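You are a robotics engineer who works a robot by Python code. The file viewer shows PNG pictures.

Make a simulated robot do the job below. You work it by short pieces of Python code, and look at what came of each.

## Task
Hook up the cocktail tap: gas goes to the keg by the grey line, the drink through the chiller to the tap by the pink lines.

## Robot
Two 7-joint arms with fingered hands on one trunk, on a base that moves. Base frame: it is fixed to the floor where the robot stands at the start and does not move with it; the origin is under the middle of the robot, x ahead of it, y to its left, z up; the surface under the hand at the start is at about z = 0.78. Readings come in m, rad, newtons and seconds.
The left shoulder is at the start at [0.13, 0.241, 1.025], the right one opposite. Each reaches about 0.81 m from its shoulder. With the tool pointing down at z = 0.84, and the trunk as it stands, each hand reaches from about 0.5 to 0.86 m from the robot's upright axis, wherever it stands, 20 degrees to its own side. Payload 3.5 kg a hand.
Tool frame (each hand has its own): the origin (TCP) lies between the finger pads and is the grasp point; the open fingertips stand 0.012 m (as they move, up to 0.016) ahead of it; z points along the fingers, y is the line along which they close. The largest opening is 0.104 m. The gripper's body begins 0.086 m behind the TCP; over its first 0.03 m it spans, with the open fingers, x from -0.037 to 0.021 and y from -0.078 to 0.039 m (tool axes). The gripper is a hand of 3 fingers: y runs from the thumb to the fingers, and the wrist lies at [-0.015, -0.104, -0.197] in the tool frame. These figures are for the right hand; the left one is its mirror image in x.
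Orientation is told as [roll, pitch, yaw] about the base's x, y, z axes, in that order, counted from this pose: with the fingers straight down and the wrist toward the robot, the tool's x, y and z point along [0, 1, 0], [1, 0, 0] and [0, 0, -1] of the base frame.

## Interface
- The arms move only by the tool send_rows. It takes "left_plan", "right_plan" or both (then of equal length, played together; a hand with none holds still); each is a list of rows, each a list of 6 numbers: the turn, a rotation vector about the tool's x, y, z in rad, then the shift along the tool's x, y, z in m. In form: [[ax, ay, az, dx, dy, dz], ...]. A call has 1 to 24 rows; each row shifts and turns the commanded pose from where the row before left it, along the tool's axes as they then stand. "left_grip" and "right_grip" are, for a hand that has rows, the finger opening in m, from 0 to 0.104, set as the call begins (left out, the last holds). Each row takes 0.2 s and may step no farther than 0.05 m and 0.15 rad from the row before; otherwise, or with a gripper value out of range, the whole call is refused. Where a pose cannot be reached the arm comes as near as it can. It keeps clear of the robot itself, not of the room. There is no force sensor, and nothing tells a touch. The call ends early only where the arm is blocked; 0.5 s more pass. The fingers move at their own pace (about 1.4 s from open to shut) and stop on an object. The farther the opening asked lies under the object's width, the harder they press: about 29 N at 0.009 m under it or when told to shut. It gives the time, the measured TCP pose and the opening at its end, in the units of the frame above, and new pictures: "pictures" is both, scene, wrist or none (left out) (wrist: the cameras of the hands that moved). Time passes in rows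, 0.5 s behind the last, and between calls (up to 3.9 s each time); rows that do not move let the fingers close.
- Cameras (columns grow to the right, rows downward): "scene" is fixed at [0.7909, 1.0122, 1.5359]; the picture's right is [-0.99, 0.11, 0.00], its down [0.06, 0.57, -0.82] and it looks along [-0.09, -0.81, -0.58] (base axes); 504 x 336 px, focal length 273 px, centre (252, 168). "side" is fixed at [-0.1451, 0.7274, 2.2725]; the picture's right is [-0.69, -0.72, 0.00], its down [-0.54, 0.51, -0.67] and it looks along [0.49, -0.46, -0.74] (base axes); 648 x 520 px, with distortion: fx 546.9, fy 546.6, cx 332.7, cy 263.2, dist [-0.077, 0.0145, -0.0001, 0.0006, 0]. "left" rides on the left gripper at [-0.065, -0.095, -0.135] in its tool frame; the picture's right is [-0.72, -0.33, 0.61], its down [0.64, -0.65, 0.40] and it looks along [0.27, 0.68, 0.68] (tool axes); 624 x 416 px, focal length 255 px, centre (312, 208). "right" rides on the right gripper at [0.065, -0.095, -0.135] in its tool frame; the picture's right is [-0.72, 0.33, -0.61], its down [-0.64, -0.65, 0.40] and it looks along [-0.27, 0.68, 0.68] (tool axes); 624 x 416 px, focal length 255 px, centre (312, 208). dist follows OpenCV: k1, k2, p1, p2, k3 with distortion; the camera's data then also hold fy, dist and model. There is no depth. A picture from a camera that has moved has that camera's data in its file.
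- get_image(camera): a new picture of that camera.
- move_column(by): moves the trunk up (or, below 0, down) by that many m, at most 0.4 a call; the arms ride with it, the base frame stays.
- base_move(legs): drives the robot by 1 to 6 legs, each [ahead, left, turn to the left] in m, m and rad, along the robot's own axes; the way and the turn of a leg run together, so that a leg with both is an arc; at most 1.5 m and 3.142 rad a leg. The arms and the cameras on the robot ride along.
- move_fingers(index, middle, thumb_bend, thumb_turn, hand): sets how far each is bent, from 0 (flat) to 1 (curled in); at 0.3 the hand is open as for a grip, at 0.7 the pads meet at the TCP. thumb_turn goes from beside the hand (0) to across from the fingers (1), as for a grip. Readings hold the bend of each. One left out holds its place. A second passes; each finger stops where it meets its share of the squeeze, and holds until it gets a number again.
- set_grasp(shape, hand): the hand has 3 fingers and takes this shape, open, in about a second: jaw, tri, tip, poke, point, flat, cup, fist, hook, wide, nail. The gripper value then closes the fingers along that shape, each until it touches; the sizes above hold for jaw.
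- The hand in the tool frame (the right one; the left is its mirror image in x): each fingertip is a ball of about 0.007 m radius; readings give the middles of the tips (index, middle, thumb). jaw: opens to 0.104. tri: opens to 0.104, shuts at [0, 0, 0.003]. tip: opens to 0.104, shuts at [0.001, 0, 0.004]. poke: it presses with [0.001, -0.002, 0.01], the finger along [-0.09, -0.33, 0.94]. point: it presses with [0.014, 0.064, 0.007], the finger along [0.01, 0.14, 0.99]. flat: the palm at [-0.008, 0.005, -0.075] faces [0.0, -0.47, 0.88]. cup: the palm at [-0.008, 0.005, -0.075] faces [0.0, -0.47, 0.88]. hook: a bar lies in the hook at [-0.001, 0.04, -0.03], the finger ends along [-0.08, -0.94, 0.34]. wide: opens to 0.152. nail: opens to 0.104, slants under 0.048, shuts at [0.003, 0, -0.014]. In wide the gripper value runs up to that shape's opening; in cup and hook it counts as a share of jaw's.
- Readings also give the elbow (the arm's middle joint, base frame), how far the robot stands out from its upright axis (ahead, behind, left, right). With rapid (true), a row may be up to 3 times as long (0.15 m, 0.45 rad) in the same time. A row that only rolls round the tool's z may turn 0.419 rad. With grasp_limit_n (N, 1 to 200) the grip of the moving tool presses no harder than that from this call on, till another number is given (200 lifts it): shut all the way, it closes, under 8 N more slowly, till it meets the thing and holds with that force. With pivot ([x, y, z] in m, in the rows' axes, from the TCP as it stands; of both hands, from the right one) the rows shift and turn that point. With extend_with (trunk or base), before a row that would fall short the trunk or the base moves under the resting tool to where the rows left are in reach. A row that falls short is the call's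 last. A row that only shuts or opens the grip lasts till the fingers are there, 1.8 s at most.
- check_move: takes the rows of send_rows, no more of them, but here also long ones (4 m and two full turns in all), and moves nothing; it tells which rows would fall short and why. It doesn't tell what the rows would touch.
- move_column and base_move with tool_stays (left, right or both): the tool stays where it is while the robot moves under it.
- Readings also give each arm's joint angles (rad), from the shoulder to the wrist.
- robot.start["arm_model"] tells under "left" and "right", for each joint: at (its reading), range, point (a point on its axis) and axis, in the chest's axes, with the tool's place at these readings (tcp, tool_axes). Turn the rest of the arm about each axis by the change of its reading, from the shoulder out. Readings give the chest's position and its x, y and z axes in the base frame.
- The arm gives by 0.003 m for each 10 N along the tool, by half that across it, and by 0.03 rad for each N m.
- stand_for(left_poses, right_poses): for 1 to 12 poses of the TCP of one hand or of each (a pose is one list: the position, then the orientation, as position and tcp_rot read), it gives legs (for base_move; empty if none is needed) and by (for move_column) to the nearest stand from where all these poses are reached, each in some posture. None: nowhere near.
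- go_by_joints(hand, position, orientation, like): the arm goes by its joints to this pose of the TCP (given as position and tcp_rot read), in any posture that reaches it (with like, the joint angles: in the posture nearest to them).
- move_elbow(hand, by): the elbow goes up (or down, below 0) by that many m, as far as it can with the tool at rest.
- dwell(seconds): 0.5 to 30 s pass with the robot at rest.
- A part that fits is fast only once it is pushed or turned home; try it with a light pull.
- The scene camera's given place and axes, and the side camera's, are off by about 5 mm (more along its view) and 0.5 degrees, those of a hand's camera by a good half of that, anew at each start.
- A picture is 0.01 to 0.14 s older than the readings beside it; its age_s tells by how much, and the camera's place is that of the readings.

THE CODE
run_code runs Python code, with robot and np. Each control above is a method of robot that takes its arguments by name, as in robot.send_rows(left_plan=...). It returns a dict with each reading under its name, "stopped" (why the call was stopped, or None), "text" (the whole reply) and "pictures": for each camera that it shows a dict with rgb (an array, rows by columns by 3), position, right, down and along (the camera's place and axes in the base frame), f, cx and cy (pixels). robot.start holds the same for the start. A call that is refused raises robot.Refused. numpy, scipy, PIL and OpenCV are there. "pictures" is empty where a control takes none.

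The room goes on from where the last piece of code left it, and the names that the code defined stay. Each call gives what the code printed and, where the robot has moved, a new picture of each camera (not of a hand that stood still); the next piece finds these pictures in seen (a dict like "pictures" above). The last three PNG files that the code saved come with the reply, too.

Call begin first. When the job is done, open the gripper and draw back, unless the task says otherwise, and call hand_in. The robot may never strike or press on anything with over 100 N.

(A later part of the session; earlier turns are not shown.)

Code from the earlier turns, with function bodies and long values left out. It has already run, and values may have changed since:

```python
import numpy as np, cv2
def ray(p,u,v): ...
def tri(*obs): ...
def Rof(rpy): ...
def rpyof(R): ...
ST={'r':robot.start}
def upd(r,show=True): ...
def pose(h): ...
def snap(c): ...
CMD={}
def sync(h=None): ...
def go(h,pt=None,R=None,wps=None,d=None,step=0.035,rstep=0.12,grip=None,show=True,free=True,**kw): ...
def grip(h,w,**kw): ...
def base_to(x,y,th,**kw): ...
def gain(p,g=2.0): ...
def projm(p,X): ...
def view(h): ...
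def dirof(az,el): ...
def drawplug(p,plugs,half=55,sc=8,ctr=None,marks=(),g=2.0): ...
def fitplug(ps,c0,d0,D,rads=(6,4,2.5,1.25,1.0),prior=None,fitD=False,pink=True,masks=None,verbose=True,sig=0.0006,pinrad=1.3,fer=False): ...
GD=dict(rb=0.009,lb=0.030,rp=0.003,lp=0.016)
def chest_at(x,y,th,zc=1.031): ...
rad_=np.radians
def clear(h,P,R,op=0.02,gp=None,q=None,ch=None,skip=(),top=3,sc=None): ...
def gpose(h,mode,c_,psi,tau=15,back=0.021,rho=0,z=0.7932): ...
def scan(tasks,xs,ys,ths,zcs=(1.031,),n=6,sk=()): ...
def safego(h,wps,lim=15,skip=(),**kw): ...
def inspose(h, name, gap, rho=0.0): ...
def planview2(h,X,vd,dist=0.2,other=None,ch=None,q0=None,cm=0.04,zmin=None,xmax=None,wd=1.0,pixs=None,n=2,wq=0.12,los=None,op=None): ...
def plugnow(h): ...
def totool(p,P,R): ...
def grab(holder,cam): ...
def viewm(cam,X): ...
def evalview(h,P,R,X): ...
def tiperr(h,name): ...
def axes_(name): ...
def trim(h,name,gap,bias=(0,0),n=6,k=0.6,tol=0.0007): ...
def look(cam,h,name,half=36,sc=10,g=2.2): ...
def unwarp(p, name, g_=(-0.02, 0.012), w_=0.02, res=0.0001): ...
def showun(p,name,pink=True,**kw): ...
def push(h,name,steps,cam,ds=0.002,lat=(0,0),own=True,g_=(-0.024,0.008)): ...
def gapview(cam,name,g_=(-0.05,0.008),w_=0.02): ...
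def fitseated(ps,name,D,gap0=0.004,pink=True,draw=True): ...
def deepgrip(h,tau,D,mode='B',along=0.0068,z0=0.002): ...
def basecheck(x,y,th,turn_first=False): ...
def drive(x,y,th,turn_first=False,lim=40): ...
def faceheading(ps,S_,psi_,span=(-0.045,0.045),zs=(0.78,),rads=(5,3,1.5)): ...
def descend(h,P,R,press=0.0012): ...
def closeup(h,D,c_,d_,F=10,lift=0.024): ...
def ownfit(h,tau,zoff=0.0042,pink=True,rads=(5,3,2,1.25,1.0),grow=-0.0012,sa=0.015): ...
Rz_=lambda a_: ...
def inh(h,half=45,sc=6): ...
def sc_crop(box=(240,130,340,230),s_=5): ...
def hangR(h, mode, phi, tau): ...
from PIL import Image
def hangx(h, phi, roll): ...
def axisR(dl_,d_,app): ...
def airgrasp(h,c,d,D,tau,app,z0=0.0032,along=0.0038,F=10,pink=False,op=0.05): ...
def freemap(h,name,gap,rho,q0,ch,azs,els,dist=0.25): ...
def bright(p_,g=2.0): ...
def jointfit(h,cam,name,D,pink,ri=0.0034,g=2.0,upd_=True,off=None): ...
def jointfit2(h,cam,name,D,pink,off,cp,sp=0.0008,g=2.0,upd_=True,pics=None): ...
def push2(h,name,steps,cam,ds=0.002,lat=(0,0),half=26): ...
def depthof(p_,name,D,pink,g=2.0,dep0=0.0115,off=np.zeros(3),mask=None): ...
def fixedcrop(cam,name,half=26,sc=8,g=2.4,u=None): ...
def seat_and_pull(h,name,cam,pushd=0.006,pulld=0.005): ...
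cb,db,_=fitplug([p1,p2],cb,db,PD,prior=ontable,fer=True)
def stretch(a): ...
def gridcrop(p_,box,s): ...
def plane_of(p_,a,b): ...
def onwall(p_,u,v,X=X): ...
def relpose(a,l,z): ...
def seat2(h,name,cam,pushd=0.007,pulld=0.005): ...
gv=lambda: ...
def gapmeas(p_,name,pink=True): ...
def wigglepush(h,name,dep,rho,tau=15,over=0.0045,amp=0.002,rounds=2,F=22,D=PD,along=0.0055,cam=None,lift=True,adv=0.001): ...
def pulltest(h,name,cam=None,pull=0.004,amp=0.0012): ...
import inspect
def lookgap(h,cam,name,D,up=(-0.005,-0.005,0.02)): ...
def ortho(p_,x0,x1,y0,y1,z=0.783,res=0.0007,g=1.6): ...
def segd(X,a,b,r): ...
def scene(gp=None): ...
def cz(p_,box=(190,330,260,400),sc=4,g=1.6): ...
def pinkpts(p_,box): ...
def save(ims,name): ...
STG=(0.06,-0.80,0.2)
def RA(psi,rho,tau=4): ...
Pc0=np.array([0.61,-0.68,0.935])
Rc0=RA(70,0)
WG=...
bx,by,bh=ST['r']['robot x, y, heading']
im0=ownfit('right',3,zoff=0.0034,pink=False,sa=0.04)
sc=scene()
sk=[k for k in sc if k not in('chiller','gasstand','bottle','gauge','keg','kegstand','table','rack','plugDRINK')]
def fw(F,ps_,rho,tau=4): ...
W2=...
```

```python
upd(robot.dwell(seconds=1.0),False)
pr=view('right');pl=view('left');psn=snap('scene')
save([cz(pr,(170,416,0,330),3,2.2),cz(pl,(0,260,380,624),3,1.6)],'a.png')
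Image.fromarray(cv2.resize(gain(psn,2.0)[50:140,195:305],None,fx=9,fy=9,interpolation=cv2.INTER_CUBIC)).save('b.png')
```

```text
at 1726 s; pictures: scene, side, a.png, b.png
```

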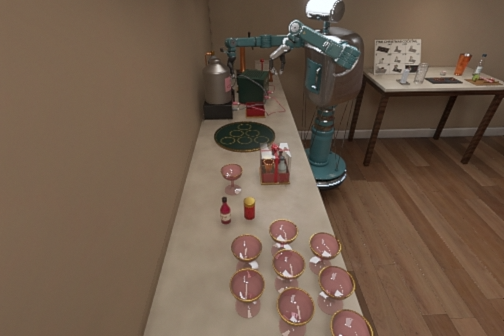

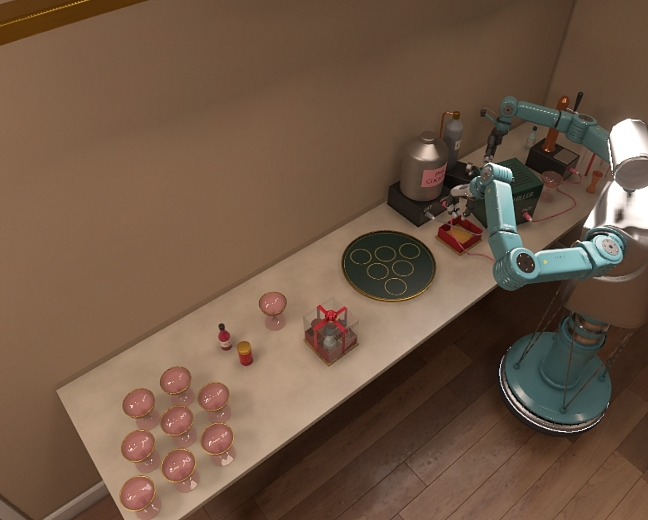

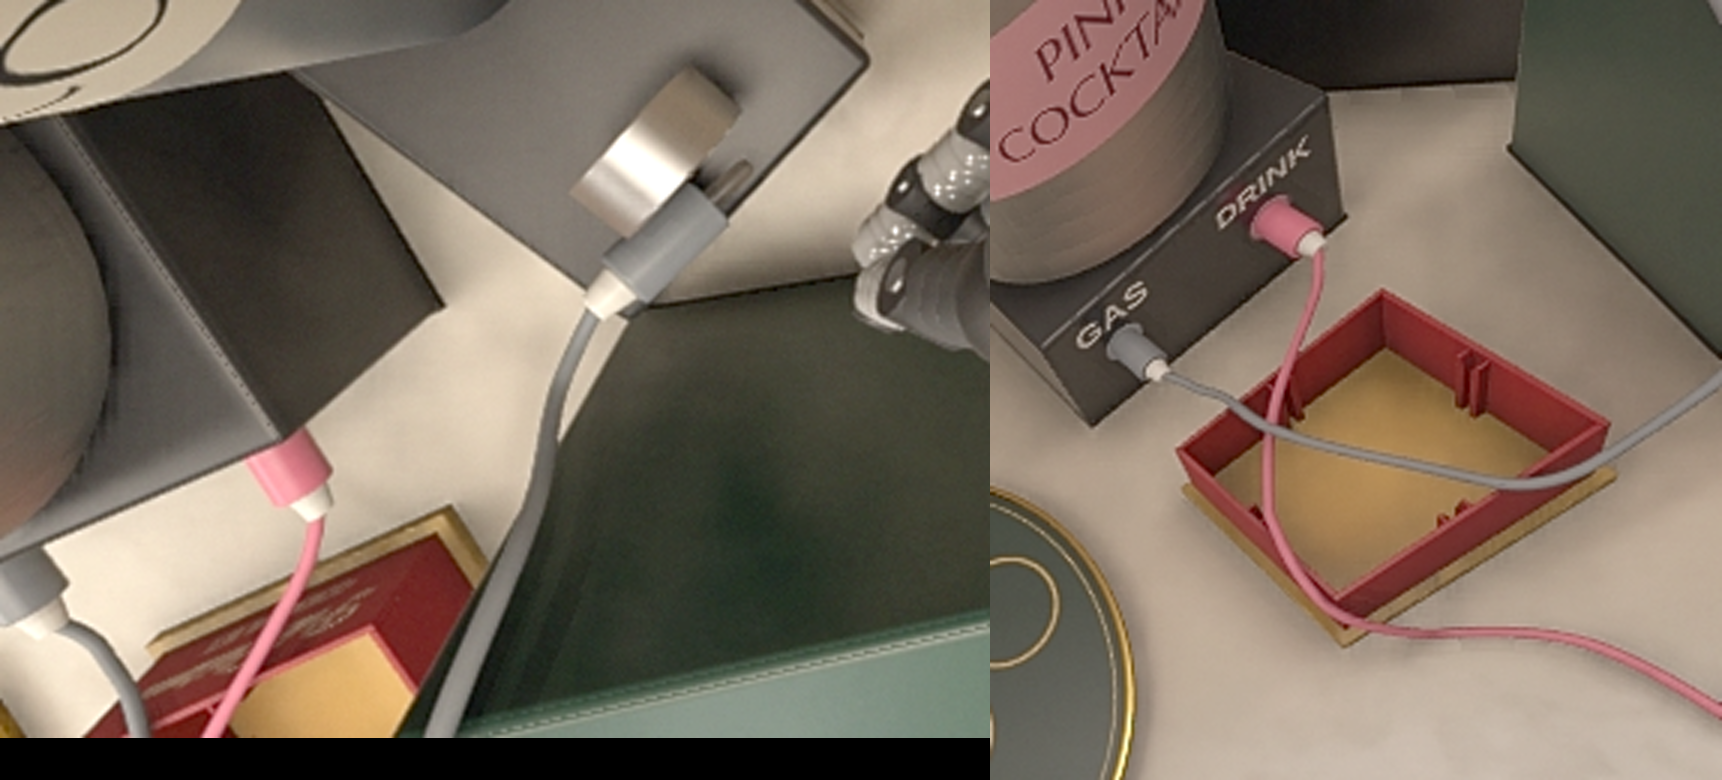

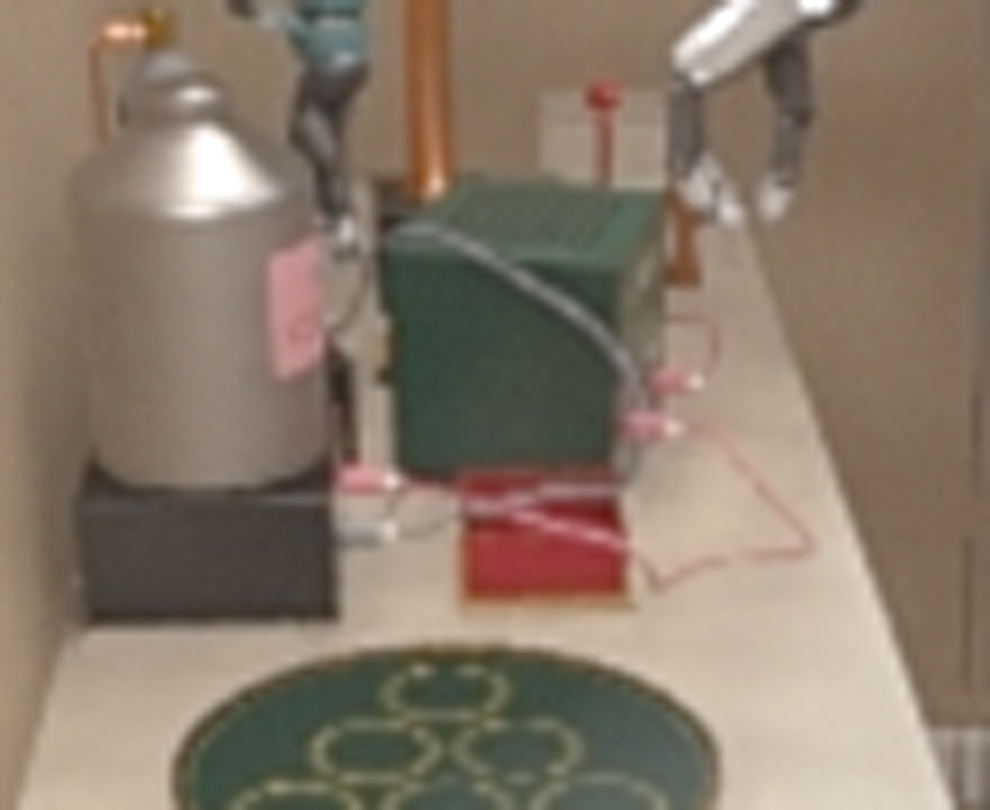

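```python
_scene2=scene
EXTRA={}
def scene(gp=None):
    sc=_scene2(gp);sc.update(EXTRA);return sc
def polyd(pts,r): return lambda X:np.min([segd(X,a,b,r) for a,b in zip(pts[:-1],pts[1:])],0)
EXTRA['arch']=polyd(np.array([[0.53,-0.70,0.85],[0.55,-0.76,0.92],[0.67,-0.81,0.985],[0.71,-0.85,0.95],[0.73,-0.87,0.89]]),0.012)
pA=pr
grip('right',0.02)
p,R=CMD['right']
safego('right',[(np.array([0.735,-0.99,0.99]),RA(50,-35)),(np.array([0.77,-1.0,0.97]),Rof([0.0,0.0,0.3]))],lim=20)
pB=view('right')
VS=planview2('left',np.array([0.715,-0.855,0.92]),dirof(rad_(-65),rad_(-35)),dist=0.27,cm=0.05,n=3,wd=2,op=0.01)
```

```text
right at [ 0.7167 -0.9553  0.9365] [0.07, 0.837, -1.154] meas-cmd mm [ 0.4 -0.2  0.1] rot [-0.001 -0.    -0.001] open 0.0192 bend [0.63, 0.63, 0.63, 1.0] elb [0.4575, -1.1337, 1.1276] q [1.604, 0.7, -1.326, 0.988, 1.583, -1.578, 1.679] t 1728.8
  tips [[0.0057, 0.0175, 0.0041], [-0.0112, 0.0172, 0.0039], [-0.001, -0.0183, 0.0031]]
 seg 0 ikerr 0.0001 margin 0.35 q [ 1.78  0.61 -1.41  0.81  1.46 -1.66  1.14] [(39.8, 'gauge', 'index'), (49.4, 'chiller', 'thumb'), (79.0, 'bottle', 'camera')] other 371
 seg 1 ikerr 0.0000 margin 0.39 q [ 1.66  0.9  -1.42  1.33  1.27 -1.05  0.38] [(69.9, 'bottle', 'index'), (74.6, 'gauge', 'index'), (76.9, 'chiller', 'thumb')] other 371
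right at [ 0.7695 -1.0007  0.969 ] [-0.005, 0.002, 0.301] meas-cmd mm [-0.5 -0.7 -1. ] rot [-0.005  0.     0.001] open 0.0191 bend [0.63, 0.63, 0.63, 1.0] elb [0.4348, -1.1882, 1.1464] q [1.684, 0.892, -1.436, 1.332, 1.281, -1.045, 0.387] t 1732.3
view left P [ 0.653 -0.726  0.918] rpy [-1.    0.57  0.29] q [ 1.49  0.4  -1.52  1.35  1.51 -0.67  1.58] pix [452. 221.] dist 0.277 az/el [-65. -35.] cost 2.03 occ [1] [(49.5, 'arch', 'thumb'), (49.8, 'keg', 'index')] other 277
view left P [ 0.616 -0.712  0.909] rpy [-0.83  0.49 -0.3 ] q [ 1.47  0.2  -1.31  0.89  1.85 -1.19  0.5 ] pix [395.  91.] dist 0.277 az/el [-64. -35.] cost 2.03 occ [1] [(49.7, 'arch', 'thumb'), (49.8, 'redbox', 'middle')] other 289
view left P [ 0.603 -0.692  0.911] rpy [-0.69  0.72  0.27] q [ 1.41  0.37 -1.25  1.29  1.52 -1.22  1.33] pix [512. 121.] dist 0.283 az/el [-65. -36.] cost 2.03 occ [1] [(49.0, 'redbox', 'middle'), (49.9, 'arch', 'thumb')] other 288
at 1732 s; pictures: scene, right, side
```

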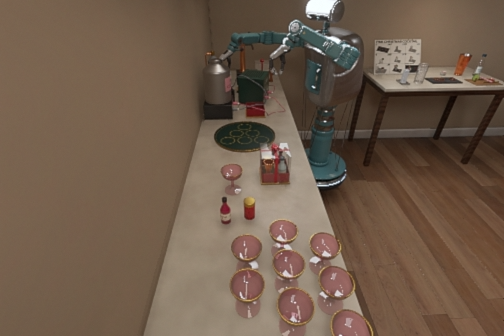

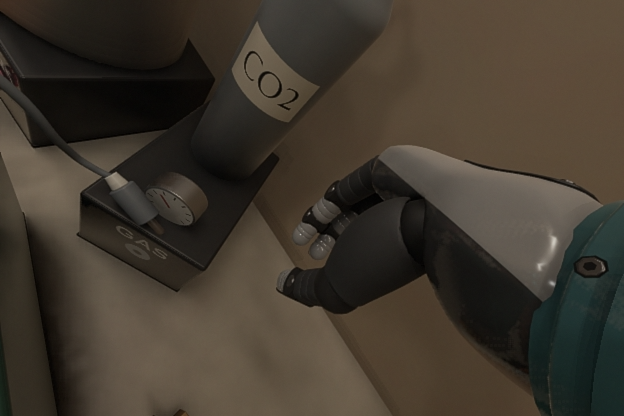

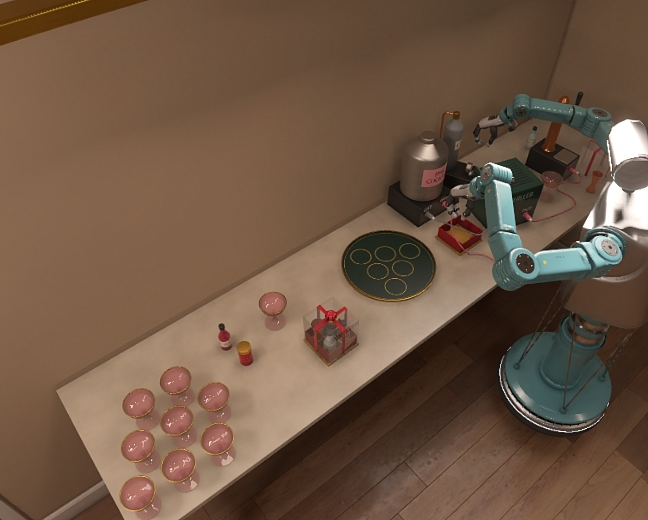

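```python
Rl=Rof([-0.6,0.45,0.1]);Pl=np.array([0.62,-0.69,0.975])
safego('left',[(Pl,Rl)],lim=30)
pC=view('left')
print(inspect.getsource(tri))
cb=tri([(pA,(222,247)),(pB,(134,203))]);print(cb)
save([gain(pC,1.8)],'a.png')
```

```text
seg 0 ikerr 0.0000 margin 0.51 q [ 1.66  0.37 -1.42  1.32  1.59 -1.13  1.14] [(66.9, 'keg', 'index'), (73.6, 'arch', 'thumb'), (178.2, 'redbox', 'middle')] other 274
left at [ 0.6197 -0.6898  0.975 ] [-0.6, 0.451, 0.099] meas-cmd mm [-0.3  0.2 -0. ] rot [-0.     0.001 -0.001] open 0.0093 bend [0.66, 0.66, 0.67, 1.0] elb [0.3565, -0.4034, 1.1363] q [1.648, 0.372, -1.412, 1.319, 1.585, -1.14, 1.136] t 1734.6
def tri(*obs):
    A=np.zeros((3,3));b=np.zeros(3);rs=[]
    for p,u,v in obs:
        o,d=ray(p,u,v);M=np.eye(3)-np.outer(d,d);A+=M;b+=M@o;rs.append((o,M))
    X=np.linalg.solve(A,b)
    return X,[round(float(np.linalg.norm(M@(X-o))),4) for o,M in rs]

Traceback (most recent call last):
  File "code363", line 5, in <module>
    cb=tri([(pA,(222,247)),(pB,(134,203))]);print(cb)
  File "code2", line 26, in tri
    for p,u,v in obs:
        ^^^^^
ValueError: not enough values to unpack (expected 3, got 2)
at 1735 s; pictures: scene, left, side
```

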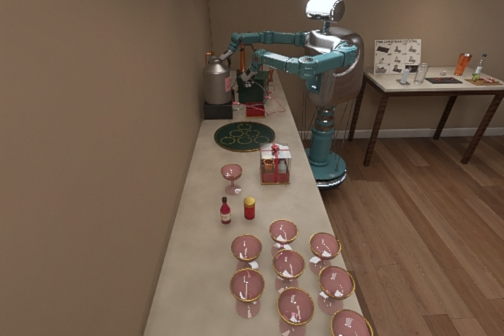

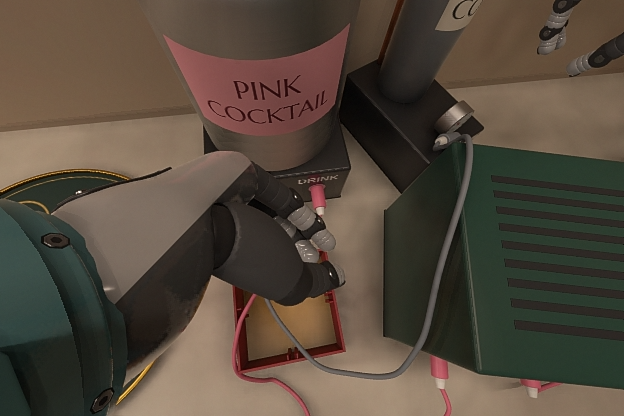

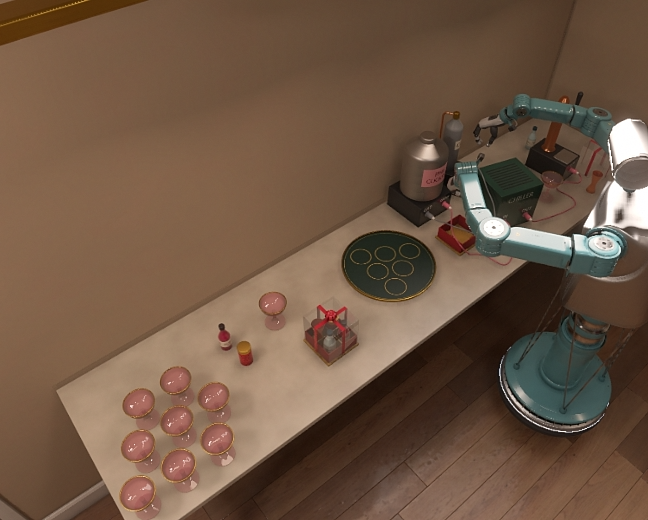

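```python
from scipy.interpolate import splprep,splev
def dense(uv,n=400):
    uv=np.array(uv,float);tck,u=splprep(uv.T,s=0,k=min(3,len(uv)-1));return np.array(splev(np.linspace(0,1,n),tck)).T
cA=dense([(200,275),(186.7,296.7),(180,326.7),(163.3,366.7),(148.3,415)])
cB=dense([(111,177),(95,169),(75,155),(50,131),(25,104),(0,83)])
cC=dense([(437,143),(447,137),(462,137),(470,146),(467,175),(458,210),(443,260),(430,310),(418,345),(400,371),(375,377),(340,373),(312,360),(285,330),(268,300)],1200)
CORD=[]
for uv in cA[::25]:
    o,d=ray(pA,*uv);X=o+np.linspace(0.08,0.35,600)[:,None]*d
    dB=np.linalg.norm(projm(pB,X)[:,None]-cB[None],axis=2).min(1);dC=np.linalg.norm(projm(pC,X)[:,None]-cC[None],axis=2).min(1)
    inB=projm(pB,X)[:,0]>0
    j=np.argmin(np.where(inB,dB,3)**2+dC**2);print(np.round(X[j],4),round(dB[j],1),round(dC[j],1));CORD.append(X[j])
cb,_=tri((pA,222,247),(pB,134,203));fe,_=tri((pA,200,275),(pB,111,177),(pC,437,143));print(cb,fe)
d0=(cb-fe)/np.linalg.norm(cb-fe)
cG,dG,_=fitplug([bright(pA,2),bright(pB,2)],cb,d0,GD,pink=False,fer=True,rads=(3,2,1.25,1.0))
save([drawplug(p_,[(cG,dG,GD)],half=45,sc=7,g=2.4,marks=[np.array(CORD)]) for p_ in(pA,pB,pC)],'a.png')
```

```text
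[ 0.7289 -0.8745  0.9008] 0.7 2.1
[ 0.7262 -0.8674  0.9014] 2.3 1.9
[ 0.7231 -0.863   0.9052] 3.1 3.0
[ 0.7195 -0.8601  0.91  ] 2.5 3.6
[ 0.7158 -0.8583  0.9156] 1.1 4.8
[ 0.7132 -0.8584  0.9238] 2.0 6.0
[ 0.711  -0.8584  0.9314] 3.0 5.8
[ 0.7089 -0.8576  0.9376] 3.3 5.0
[ 0.7069 -0.8559  0.9426] 3.0 4.1
[ 0.705  -0.8539  0.9468] 2.3 3.4
[ 0.7033 -0.8519  0.951 ] 2.2 2.4
[ 0.7015 -0.8497  0.9545] 1.6 2.0
[ 0.6996 -0.8476  0.9579] 1.7 1.6
[ 0.6977 -0.8458  0.9612] 2.6 0.9
[ 0.6956 -0.8444  0.9645] 14.2 0.1
[ 0.6928 -0.8427  0.9672] 29.5 0.1
[ 0.7373 -0.8947  0.8836] [ 0.7302 -0.8735  0.897 ]
plug c [ 0.7365 -0.8956  0.8887] az/el deg [-77.1 -23.5] n [(46, 15), (62, 26)] med px 0.19  [[-0.0, 0.5, 0.7], [0.0, -0.5, -0.6]]
at 1735 s; pictures: a.png
```

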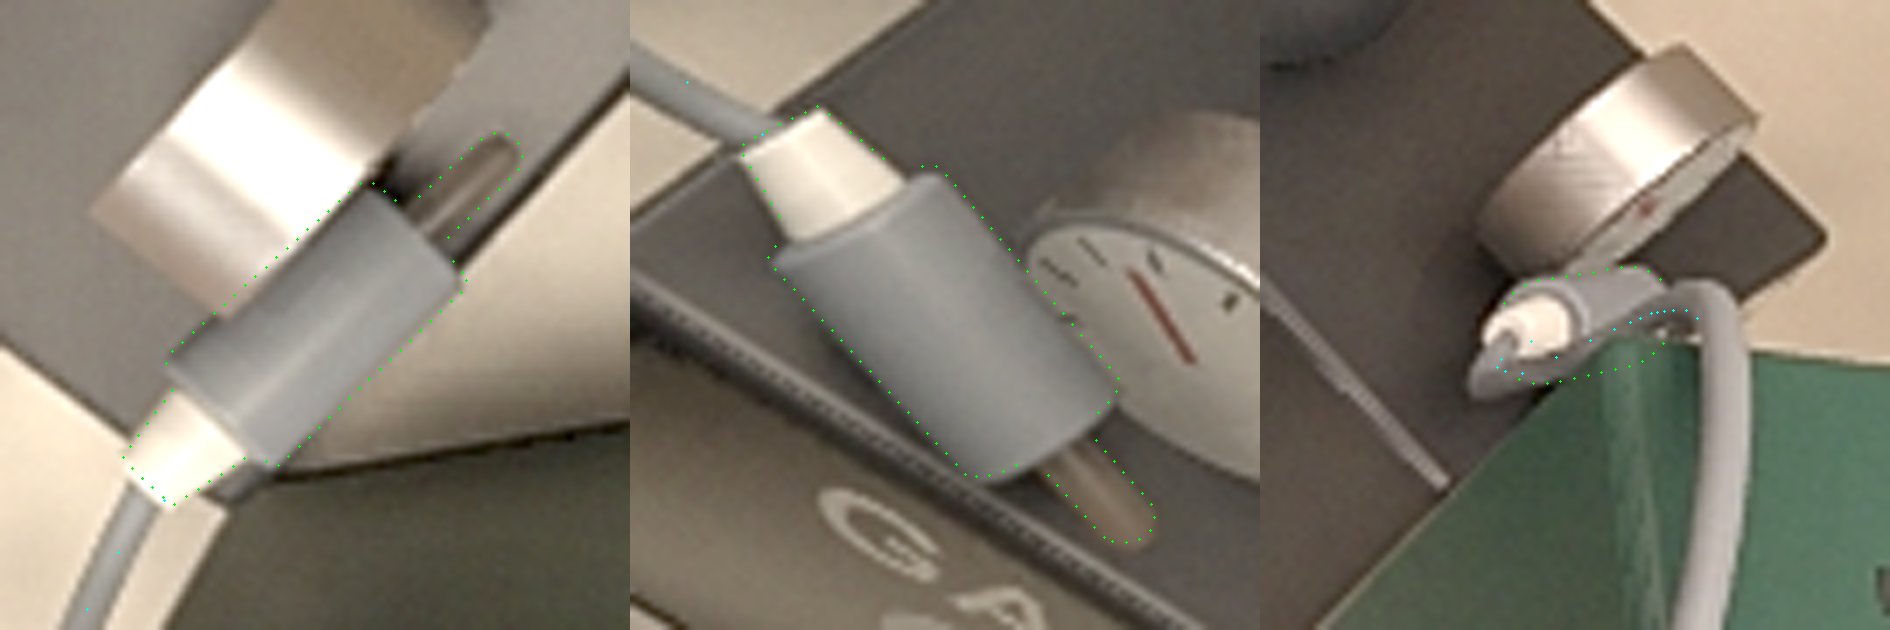

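```python
for ps_,rho in((0,0),(0,-20),(25,0),(25,-15),(50,0)):
    Pp,Rp=gpose('right','A',(0.785,-1.035,0.789),rad_(ps_),tau=3,back=0.0145,z=0.7925,rho=rho)
    print(ps_,rho,clear('right',Pp,Rp,0.026,top=3))
    out=scan([('right',Pp,Rp,np.array([1.42,0.63,-1.34,0.94,1.56,-1.36,1.72]))],(0.06,),(-1.0,-0.9,-0.8),(0.0,0.2,0.4),zcs=(1.16,1.06),n=3)
    for o in out[:2]: print('    ',clear('right',Pp,Rp,0.026,q=np.array(o[2][0]),ch=chest_at(*o[1]),top=3))
```

```text
0 0 [(-0.8, 'bottle', 'camera'), (0.9, 'table', 'middle'), (10.3, 'gauge', 'flange')]
(0.41, (0.06, -0.8, 0.4, 1.16), [[1.39, 0.62, -1.47, 0.73, 0.88, -1.6, 2.17]])
(0.3, (0.06, -0.9, 0.4, 1.16), [[1.4, 0.25, -1.24, 0.33, 0.64, -1.61, 2.11]])
(0.29, (0.06, -0.8, 0.2, 1.06), [[1.82, 0.47, -1.79, 0.89, 1.15, -1.72, 2.22]])
     [(-0.8, 'bottle', 'camera'), (0.9, 'table', 'middle'), (10.3, 'gauge', 'flange')]
     [(-0.8, 'bottle', 'camera'), (0.9, 'table', 'middle'), (10.3, 'gauge', 'flange')]
0 -20 [(-5.6, 'table', 'middle'), (39.8, 'gasstand', 'thumb'), (53.5, 'wall', 'camera')]
(0.57, (0.06, -0.8, 0.4, 1.16), [[1.37, 0.81, -1.38, 0.84, 1.14, -1.44, 2.08]])
(0.52, (0.06, -0.9, 0.4, 1.16), [[1.42, 0.6, -1.43, 0.77, 1.14, -1.49, 2.21]])
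(0.43, (0.06, -0.8, 0.2, 1.06), [[1.81, 0.65, -1.65, 0.97, 1.32, -1.58, 2.13]])
     [(-5.6, 'table', 'middle'), (39.3, 'chiller', 'forearm'), (39.8, 'gasstand', 'thumb')]
     [(-5.6, 'table', 'middle'), (39.8, 'gasstand', 'thumb'), (46.1, 'chiller', 'forearm')]
25 0 [(0.9, 'table', 'middle'), (8.4, 'bottle', 'camera'), (17.9, 'gauge', 'camera')]
(0.59, (0.06, -0.8, 0.2, 1.16), [[1.33, 0.4, -1.24, 0.72, 0.54, -1.42, 1.76]])
(0.53, (0.06, -0.8, 0.4, 1.16), [[1.28, 0.83, -1.36, 1.13, 0.71, -1.48, 1.95]])
(0.46, (0.06, -1.0, 0.4, 1.16), [[1.38, 0.22, -1.35, 0.58, 0.64, -1.54, 1.99]])
     [(0.7, 'chiller', 'forearm'), (0.9, 'table', 'middle'), (8.4, 'bottle', 'camera')]
     [(0.9, 'table', 'middle'), (4.2, 'chiller', 'forearm'), (8.4, 'bottle', 'camera')]
25 -15 [(-4.1, 'table', 'middle'), (27.9, 'bottle', 'camera'), (35.4, 'gasstand', 'thumb')]
(0.65, (0.06, -0.8, 0.4, 1.16), [[1.32, 0.88, -1.34, 1.01, 1.0, -1.36, 1.77]])
(0.59, (0.06, -0.9, 0.4, 1.16), [[1.39, 0.66, -1.42, 0.94, 1.0, -1.42, 1.91]])
(0.56, (0.06, -1.0, 0.4, 1.16), [[1.42, 0.35, -1.38, 0.65, 0.94, -1.45, 1.91]])
     [(-4.1, 'table', 'middle'), (27.9, 'bottle', 'camera'), (33.6, 'chiller', 'forearm')]
     [(-4.1, 'table', 'middle'), (27.9, 'bottle', 'camera'), (35.4, 'gasstand', 'thumb')]
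50 0 [(0.9, 'table', 'middle'), (4.1, 'chiller', 'wrist'), (12.7, 'gauge', 'camera')]
(0.75, (0.06, -0.8, 0.2, 1.16), [[1.22, 0.59, -1.16, 1.04, 0.52, -1.26, 1.45]])
(0.73, (0.06, -0.8, 0.4, 1.16), [[1.1, 0.97, -1.14, 1.33, 0.6, -1.28, 1.6]])
(0.69, (0.06, -0.9, 0.2, 1.16), [[1.29, 0.35, -1.23, 0.9, 0.49, -1.32, 1.55]])
     [(-8.0, 'chiller', 'forearm'), (0.9, 'table', 'middle'), (12.7, 'gauge', 'camera')]
     [(-0.1, 'chiller', 'forearm'), (0.9, 'table', 'middle'), (12.7, 'gauge', 'camera')]
at 1735 s; pictures: none, as the robot has not moved
```

```python
sc=scene();sk=['table','arch','tray','gift','glass2','jar','smallbottle','glasses','lid','jigger','redbox','plugIN','plugOUT','plugTAP','plugkGAS','plugDRINK']
for mode,hs in(('A',(0,25,50,90)),('B',(-90,-60,-30,0))):
    for ps_ in hs:
        print(mode,ps_)
        for y in(-1.02,-1.05,-1.08,-1.11):
            print('   y',y,[(lambda c:(int(c[0]),c[1][:4],c[2][:3]))(clear('right',*gpose('right',mode,(x,y,0.789),rad_(ps_),tau=4,back=0.017,z=0.7925),0.026,top=1,skip=sk,sc=sc)[0]) for x in(0.745,0.775,0.805,0.835)])
for tau,rho in((4,-40),(6,-45),(6,-50),(12,-45)):
    deepgrip('right',tau,GD,'B',along=0.004,z0=0.0038)
    for gap in(0.006,-0.011):
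        P,R=inspose('right','GAS',gap,rho);print(tau,rho,gap,clear('right',P,R,0.014,top=4,skip=['arch']))
deepgrip('right',6,GD,'B',along=0.004,z0=0.0038);P,R=inspose('right','GAS',0,-42);print(np.round(rpyof(R),2))
out=scan([('right',P,R,np.array([1.0,0.5,-0.8,1.0,1.9,-0.5,-1.5]))],(0.06,),(-1.0,-0.9,-0.8,-0.7),(0.0,0.2,0.4),zcs=(1.16,1.06),n=6)
for o in out[:4]: print('    ',clear('right',P,R,0.014,q=np.array(o[2][0]),ch=chest_at(*o[1]),top=5,skip=['arch']))
```

```text
A 0
   y -1.02 [(3, 'chil', 'wri'), (-14, 'bott', 'cam'), (-11, 'bott', 'cam'), (-24, 'bott', 'wri')]
   y -1.05 [(12, 'chil', 'wri'), (14, 'bott', 'cam'), (16, 'bott', 'cam'), (-1, 'bott', 'wri')]
   y -1.08 [(22, 'chil', 'wri'), (39, 'gaug', 'wri'), (39, 'wall', 'cam'), (9, 'wall', 'cam')]
   y -1.11 [(26, 'rack', 'mid'), (55, 'rack', 'mid'), (37, 'wall', 'cam'), (7, 'wall', 'cam')]
A 25
   y -1.02 [(-21, 'chil', 'wri'), (0, 'chil', 'wri'), (-11, 'bott', 'cam'), (-30, 'bott', 'cam')]
   y -1.05 [(-14, 'chil', 'wri'), (10, 'chil', 'wri'), (9, 'bott', 'cam'), (0, 'bott', 'cam')]
   y -1.08 [(-5, 'chil', 'wri'), (19, 'chil', 'wri'), (35, 'bott', 'cam'), (29, 'bott', 'cam')]
   y -1.11 [(3, 'chil', 'wri'), (29, 'chil', 'wri'), (57, 'chil', 'wri'), (44, 'wall', 'ind')]
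A 50
   y -1.02 [(-26, 'chil', 'wri'), (-10, 'chil', 'wri'), (12, 'gaug', 'cam'), (13, 'bott', 'cam')]
   y -1.05 [(-23, 'chil', 'wri'), (-1, 'chil', 'wri'), (17, 'gaug', 'cam'), (22, 'gaug', 'cam')]
   y -1.08 [(-14, 'chil', 'wri'), (7, 'chil', 'wri'), (31, 'gaug', 'cam'), (35, 'wall', 'ind')]
   y -1.11 [(7, 'chil', 'wri'), (23, 'chil', 'wri'), (46, 'chil', 'wri'), (33, 'wall', 'ind')]
A 90
   y -1.02 [(-28, 'chil', 'cam'), (0, 'chil', 'cam'), (28, 'chil', 'cam'), (28, 'wall', 'mid')]
   y -1.05 [(-17, 'chil', 'cam'), (10, 'chil', 'cam'), (38, 'chil', 'cam'), (26, 'wall', 'mid')]
   y -1.08 [(-7, 'chil', 'cam'), (20, 'chil', 'cam'), (48, 'chil', 'cam'), (25, 'wall', 'mid')]
   y -1.11 [(4, 'rack', 'thu'), (33, 'rack', 'thu'), (53, 'wall', 'mid'), (23, 'wall', 'mid')]
B -90
   y -1.02 [(-36, 'chil', 'cam'), (-8, 'chil', 'cam'), (19, 'chil', 'cam'), (15, 'gaug', 'cam')]
   y -1.05 [(-26, 'chil', 'cam'), (1, 'chil', 'cam'), (29, 'chil', 'cam'), (27, 'wall', 'mid')]
   y -1.08 [(-16, 'chil', 'cam'), (12, 'chil', 'cam'), (40, 'chil', 'cam'), (25, 'wall', 'mid')]
   y -1.11 [(-4, 'chil', 'cam'), (22, 'chil', 'cam'), (50, 'chil', 'cam'), (23, 'wall', 'mid')]
B -60
   y -1.02 [(-24, 'chil', 'cam'), (-11, 'chil', 'cam'), (16, 'chil', 'cam'), (32, 'wall', 'mid')]
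   y -1.05 [(3, 'rack', 'thu'), (1, 'chil', 'cam'), (26, 'chil', 'cam'), (30, 'wall', 'mid')]
   y -1.08 [(5, 'rack', 'thu'), (29, 'chil', 'cam'), (43, 'chil', 'cam'), (28, 'wall', 'mid')]
   y -1.11 [(7, 'rack', 'thu'), (35, 'rack', 'thu'), (56, 'wall', 'mid'), (26, 'wall', 'mid')]
B -30
   y -1.02 [(0, 'gass', 'ind'), (10, 'gass', 'ind'), (20, 'gass', 'ind'), (31, 'gass', 'ind')]
   y -1.05 [(15, 'rack', 'thu'), (38, 'gass', 'ind'), (48, 'gass', 'ind'), (44, 'wall', 'mid')]
   y -1.08 [(17, 'rack', 'thu'), (46, 'rack', 'thu'), (72, 'wall', 'mid'), (42, 'wall', 'mid')]
   y -1.11 [(19, 'rack', 'thu'), (48, 'rack', 'thu'), (70, 'wall', 'mid'), (40, 'wall', 'mid')]
B 0
   y -1.02 [(-3, 'gass', 'mid'), (4, 'gass', 'ind'), (15, 'gass', 'ind'), (25, 'gass', 'ind')]
   y -1.05 [(27, 'gass', 'mid'), (33, 'gass', 'ind'), (43, 'gass', 'ind'), (26, 'wall', 'wri')]
   y -1.08 [(22, 'rack', 'ind'), (52, 'rack', 'ind'), (54, 'wall', 'wri'), (24, 'wall', 'wri')]
   y -1.11 [(24, 'rack', 'ind'), (54, 'rack', 'ind'), (52, 'wall', 'wri'), (22, 'wall', 'wri')]
4 -40 0.006 [(12.6, 'chiller', 'index'), (21.4, 'gasstand', 'middle'), (30.3, 'rack', 'camera'), (33.9, 'table', 'thumb')]
4 -40 -0.011 [(4.4, 'gasstand', 'middle'), (21.7, 'gauge', 'middle'), (25.4, 'chiller', 'index'), (30.5, 'rack', 'camera')]
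6 -45 0.006 [(12.2, 'rack', 'camera'), (13.6, 'chiller', 'index'), (22.0, 'gasstand', 'middle'), (32.9, 'table', 'thumb')]
6 -45 -0.011 [(5.0, 'gasstand', 'middle'), (12.2, 'rack', 'camera'), (23.0, 'gauge', 'middle'), (26.4, 'chiller', 'index')]
6 -50 0.006 [(-3.7, 'rack', 'camera'), (15.1, 'chiller', 'index'), (22.0, 'gasstand', 'middle'), (32.1, 'table', 'thumb')]
6 -50 -0.011 [(-3.7, 'rack', 'camera'), (5.0, 'gasstand', 'middle'), (23.0, 'gauge', 'middle'), (28.0, 'chiller', 'index')]
12 -45 0.006 [(5.2, 'rack', 'camera'), (11.8, 'chiller', 'index'), (22.9, 'gasstand', 'middle'), (32.9, 'table', 'thumb')]
12 -45 -0.011 [(5.2, 'rack', 'camera'), (5.9, 'gasstand', 'middle'), (24.4, 'gauge', 'middle'), (24.7, 'chiller', 'index')]
[-0.1  -0.73  1.93]
(0.53, (0.06, -1.0, 0.4, 1.06), [[1.07, 0.53, -0.36, 1.05, 1.99, -1.47, -1.46]])
(0.46, (0.06, -1.0, 0.2, 1.06), [[1.36, 0.19, -0.53, 0.57, 1.93, -1.54, -1.65]])
(0.4, (0.06, -0.9, 0.4, 1.06), [[1.0, 0.72, -0.32, 1.04, 2.13, -1.61, -1.54]])
(0.34, (0.06, -0.9, 0.2, 1.06), [[1.31, 0.4, -0.54, 0.66, 2.04, -1.67, -1.66]])
(0.21, (0.06, -0.8, 0.4, 1.06), [[1.02, 0.88, -0.35, 0.85, 2.26, -1.8, -1.68]])
(0.12, (0.06, -0.8, 0.2, 1.06), [[1.39, 0.51, -0.57, 0.41, 2.08, -1.89, -1.81]])
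     [(-21.8, 'tapstand', 'upper'), (-6.1, 'glass1', 'elbow'), (16.0, 'gasstand', 'middle'), (17.2, 'chiller', 'index'), (21.7, 'rack', 'camera')]
     [(-5.8, 'glass1', 'elbow'), (16.0, 'gasstand', 'middle'), (17.2, 'chiller', 'index'), (21.7, 'rack', 'camera'), (32.6, 'tapstand', 'elbow')]
     [(-47.6, 'glass1', 'elbow'), (13.0, 'tapstand', 'elbow'), (16.0, 'gasstand', 'middle'), (17.2, 'chiller', 'index'), (21.7, 'rack', 'camera')]
     [(-16.5, 'glass1', 'elbow'), (16.0, 'gasstand', 'middle'), (17.2, 'chiller', 'index'), (21.7, 'rack', 'camera'), (33.5, 'table', 'thumb')]
at 1735 s; pictures: none, as the robot has not moved
```

```python
for ps_ in(10,30):
    Pp,Rp=gpose('right','A',(0.80,-1.085,0.789),rad_(ps_),tau=3,back=0.0145,z=0.7925)
    out=scan([('right',Pp,Rp,np.array([1.42,0.63,-1.34,0.94,1.0,-1.36,1.72]))],(0.07,),(-1.0,-0.9,-0.8),(0.2,0.3,0.4,0.55),zcs=(1.16,),n=4)
    for o in out[:4]: print('    ',clear('right',Pp,Rp,0.026,q=np.array(o[2][0]),ch=chest_at(*o[1]),top=3,skip=['table']))
safego('left',[(Pl+[-0.03,0.05,0.03],Rl)],lim=30)
Rh=Rof([0,0,1.2])
safego('right',[(np.array([0.73,-0.93,1.04]),Rof([0,0,0.8])),(np.array([0.665,-0.845,1.035]),Rh)],lim=25)
pD=view('right');pE=view('left')
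save([gain(pD,2.0),gain(pE,1.8)],'a.png')
```

```text
(0.53, (0.07, -0.8, 0.3, 1.16), [[1.34, 0.56, -1.28, 0.68, 0.66, -1.48, 1.91]])
(0.5, (0.07, -0.8, 0.4, 1.16), [[1.32, 0.8, -1.37, 0.9, 0.78, -1.51, 2.02]])
(0.5, (0.07, -0.8, 0.55, 1.16), [[1.21, 1.09, -1.34, 1.12, 0.85, -1.5, 2.11]])
(0.43, (0.07, -0.9, 0.4, 1.16), [[1.39, 0.57, -1.46, 0.8, 0.82, -1.58, 2.12]])
     [(14.3, 'chiller', 'forearm'), (39.5, 'bottle', 'camera'), (44.6, 'gauge', 'wrist')]
     [(21.9, 'chiller', 'forearm'), (39.5, 'bottle', 'camera'), (47.3, 'gauge', 'wrist')]
     [(27.7, 'chiller', 'forearm'), (39.5, 'bottle', 'camera'), (45.0, 'gauge', 'wrist')]
     [(27.2, 'chiller', 'forearm'), (39.5, 'bottle', 'camera'), (45.6, 'gauge', 'wrist')]
(0.67, (0.07, -0.8, 0.2, 1.16), [[1.28, 0.52, -1.16, 0.8, 0.52, -1.34, 1.62]])
(0.65, (0.07, -0.8, 0.55, 1.16), [[1.0, 1.2, -1.12, 1.32, 0.72, -1.35, 1.87]])
(0.63, (0.07, -0.8, 0.3, 1.16), [[1.25, 0.75, -1.23, 1.0, 0.61, -1.37, 1.72]])
(0.63, (0.07, -0.8, 0.4, 1.16), [[1.19, 0.94, -1.23, 1.15, 0.66, -1.38, 1.79]])
     [(5.6, 'chiller', 'forearm'), (36.6, 'gauge', 'camera'), (42.9, 'bottle', 'camera')]
     [(22.6, 'chiller', 'forearm'), (36.6, 'gauge', 'camera'), (42.9, 'bottle', 'camera')]
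     [(14.6, 'chiller', 'forearm'), (36.6, 'gauge', 'camera'), (42.9, 'bottle', 'camera')]
     [(18.4, 'chiller', 'forearm'), (36.6, 'gauge', 'camera'), (42.9, 'bottle', 'camera')]
 seg 0 ikerr 0.0000 margin 0.81 q [ 1.68  0.55 -1.37  1.49  1.63 -1.2   1.13] [(77.4, 'keg', 'index'), (85.6, 'arch', 'index')] other 289
left at [ 0.588  -0.6382  1.0052] [-0.602, 0.449, 0.101] meas-cmd mm [-2.   1.8  0.2] rot [-0.002 -0.001  0.002] open 0.0093 bend [0.66, 0.66, 0.67, 1.0] elb [0.3281, -0.3559, 1.1504] q [1.695, 0.565, -1.393, 1.504, 1.646, -1.189, 1.14] t 1735.5
 seg 0 ikerr 0.0000 margin 0.82 q [ 1.76  0.82 -1.33  1.33  1.58 -1.18 -0.09] [(41.3, 'bottle', 'middle'), (73.4, 'gauge', 'index'), (82.6, 'chiller', 'thumb')] other 284
 seg 1 ikerr 0.0000 margin 0.79 q [ 1.73  0.73 -1.29  1.47  1.71 -1.21 -0.28] [(30.4, 'arch', 'index'), (48.7, 'bottle', 'middle'), (57.0, 'chiller', 'index')] other 173
right at [ 0.6645 -0.8469  1.0369] [0.0, 0.004, 1.205] meas-cmd mm [-0.5 -1.9  1.9] rot [-0.004  0.001  0.005] open 0.0191 bend [0.63, 0.63, 0.63, 1.0] elb [0.4589, -1.1435, 1.163] q [1.726, 0.737, -1.288, 1.471, 1.707, -1.223, -0.283] t 1737.8
at 1738 s; pictures: scene, right, left, side, a.png
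```

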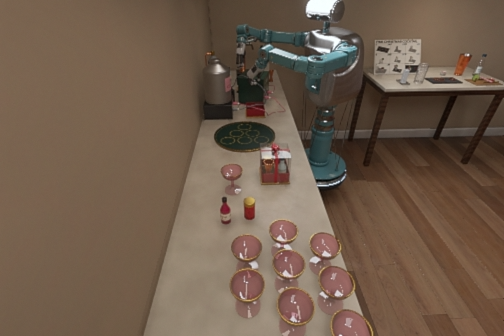

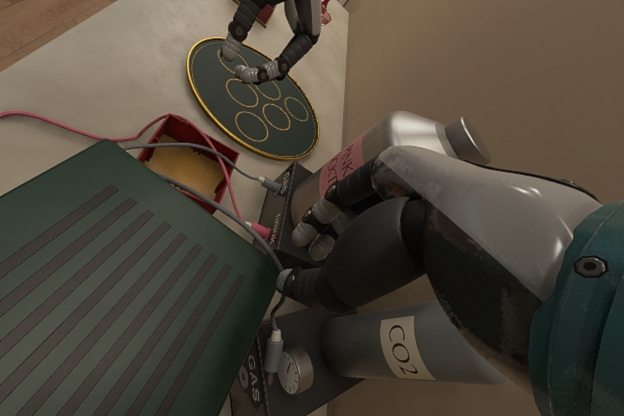

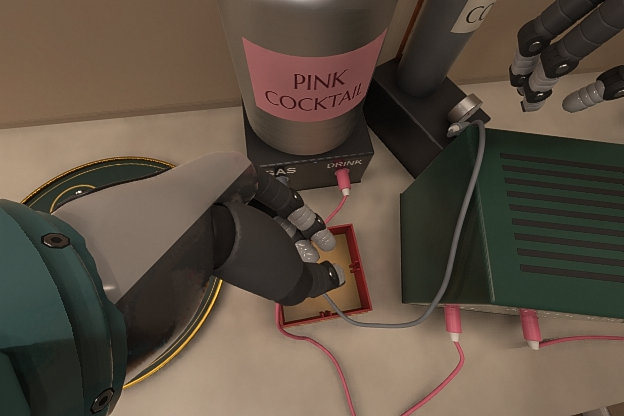

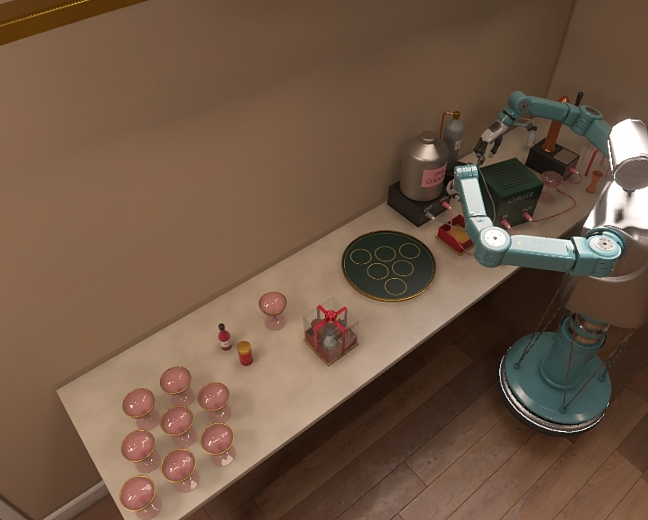

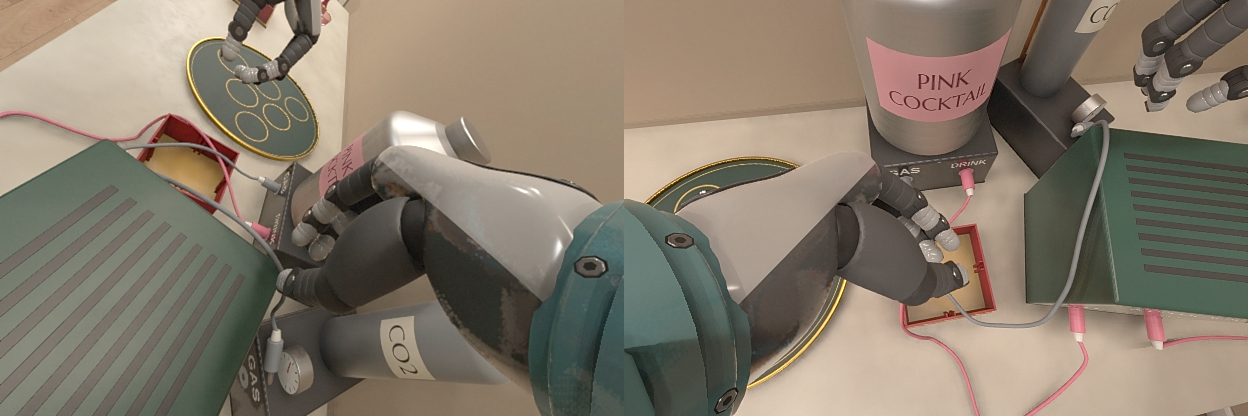

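```python
cD=dense([(281,270),(272,256),(255,237),(235,219),(210,202),(185,189),(162,177)],200)
cE=dense([(462,124),(476,122),(482,130),(481,150),(472,185),(460,222),(450,265),(440,295),(423,317),(400,326)],1000)
ARCH=[]
for uv in cD[::14]:
    o,d=ray(pD,*uv);X=o+np.linspace(0.12,0.40,900)[:,None]*d
    dE=np.linalg.norm(projm(pE,X)[:,None]-cE[None],axis=2).min(1);dC=np.linalg.norm(projm(pC,X)[:,None]-cC[None],axis=2).min(1)
    j=np.argmin(dE**2+dC**2);print(np.round(X[j],4),round(dE[j],1),round(dC[j],1),'chiller %.1f'%(1000*sc['chiller'](X[j][None])[0]));ARCH.append(X[j])
im=cz(pD,(120,400,100,340),4,2.2)
for uv in cD[::14]: cv2.circle(im,(int((uv[0]-100+.5)*4),int((uv[1]-120+.5)*4)),2,(0,255,0),-1)
save([im],'a.png')
```

```text
[ 0.6839 -0.8353  0.9758] 0.4 0.5 chiller 8.8
[ 0.6746 -0.8303  0.9802] 0.7 0.4 chiller 13.2
[ 0.6664 -0.8251  0.9816] 0.2 0.4 chiller 14.6
[ 0.6587 -0.8197  0.9812] 0.2 0.2 chiller 14.2
[ 0.651  -0.8144  0.98  ] 0.2 0.5 chiller 13.0
[ 0.6434 -0.8092  0.9782] 0.6 0.2 chiller 11.3
[ 0.6356 -0.8044  0.9765] 0.3 0.5 chiller 10.1
[ 0.6278 -0.7996  0.9739] 0.4 0.2 chiller 8.6
[ 0.6199 -0.795   0.9707] 0.1 0.3 chiller 7.7
[ 0.6121 -0.7904  0.9665] 0.2 0.1 chiller 8.4
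[ 0.6041 -0.7862  0.9621] 0.1 0.1 chiller 9.6
[ 0.5959 -0.7822  0.9575] 0.2 0.1 chiller 10.5
[ 0.5877 -0.7783  0.9528] 0.1 0.1 chiller 11.3
[ 0.5794 -0.7746  0.9484] 0.1 0.1 chiller 12.0
[ 0.571  -0.7707  0.9444] 0.2 0.4 chiller 12.7
at 1738 s; pictures: a.png
```

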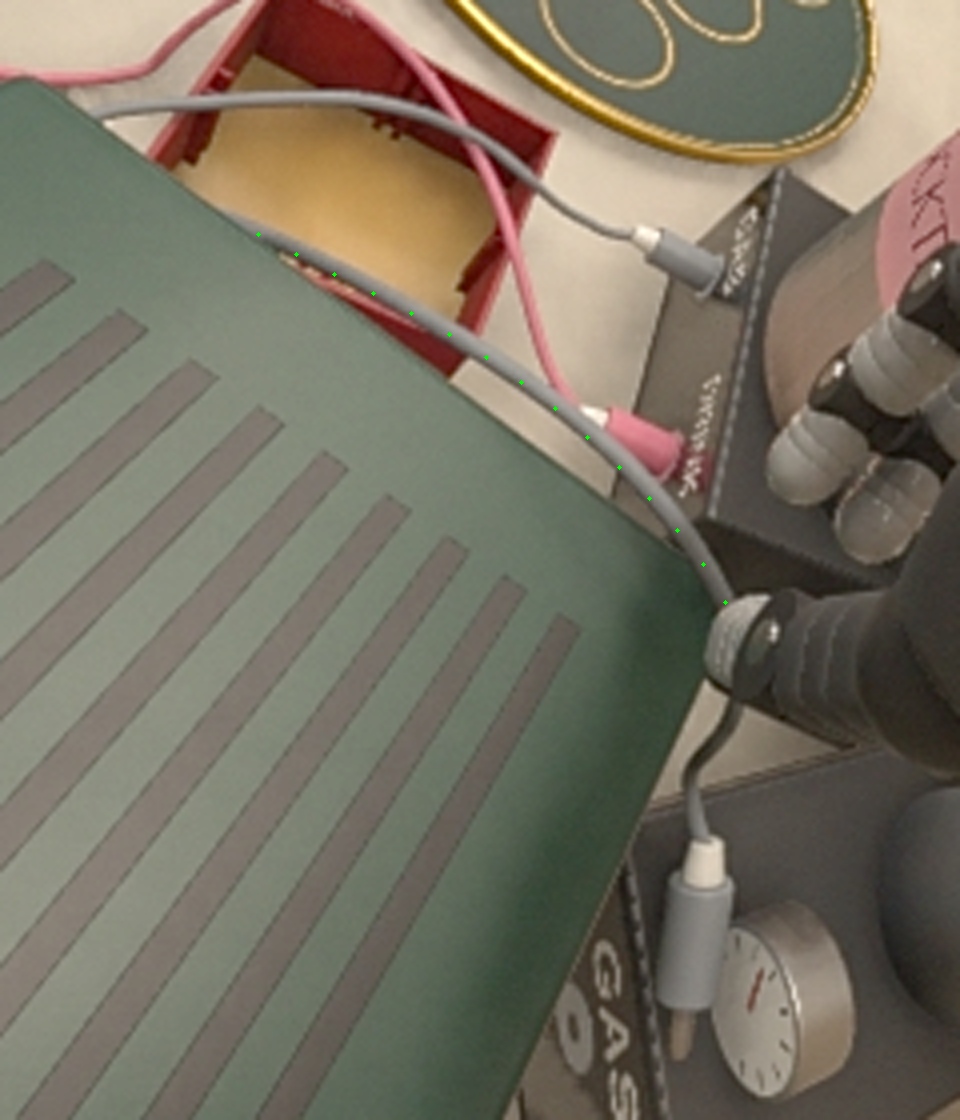

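```python
del EXTRA['arch']
Rh=Rof([0,0,1.0]);Ph=np.array([0.6675,-0.8258,0.9828])
print(clear('right',Ph,Rh,0.02,top=3))
go('right',Ph+[0,0,0.03],Rh,show=False,grip=0.021)
go('right',Ph+[0,0,0.01],Rh,step=0.008,show=False,free=False)
e=pose('right')[0]-Ph;go('right',d=np.r_[-0.6*e[:2],-0.0095],step=0.005,free=False)
p3=view('right')
grip('right',0.0,grasp_limit_n=10);upd(robot.dwell(seconds=0.5),False);p4=view('right')
go('right',d=[0.012,0.0,0.035],step=0.01);p5=view('right')
save([cz(p_,(190,330,230,370),4,2.2) for p_ in(p3,p4,p5)],'a.png');Image.fromarray(gain(view('left'),1.8)).save('b.png')
```

```text
[(5.3, 'chiller', 'thumb'), (78.2, 'keg', 'middle'), (108.3, 'gauge', 'middle')]
right at [ 0.6674 -0.8246  0.9829] [0.005, -0.001, 1.003] meas-cmd mm [-0.1  1.  -0.4] rot [0.004 0.004 0.003] open 0.0206 bend [0.62, 0.62, 0.63, 1.0] elb [0.4562, -1.1451, 1.1416] q [1.667, 0.73, -1.384, 1.567, 1.499, -1.059, 0.033] t 1740.2
right at [ 0.6695 -0.8241  0.984 ] [0.003, -0.004, 1.002] meas-cmd mm [2.  1.5 0.7] rot [0.005 0.    0.002] open 0.0001 bend [0.68, 0.7, 0.7, 1.0] elb [0.4562, -1.1451, 1.1416] q [1.667, 0.73, -1.384, 1.567, 1.499, -1.061, 0.031] t 1741.5
  tips [[0.0069, 0.0065, 0.0054], [-0.012, 0.0052, 0.0062], [0.0004, -0.0103, 0.0057]]
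right at [ 0.6784 -0.8256  1.016 ] [0.005, -0.002, 1.002] meas-cmd mm [-1.1 -0.  -2.3] rot [0.004 0.003 0.002] open 0.0001 bend [0.69, 0.7, 0.7, 1.0] elb [0.4637, -1.1376, 1.1608] q [1.719, 0.695, -1.347, 1.489, 1.55, -1.131, -0.014] t 1743.3
at 1744 s; pictures: scene, right, side, a.png, b.png
```

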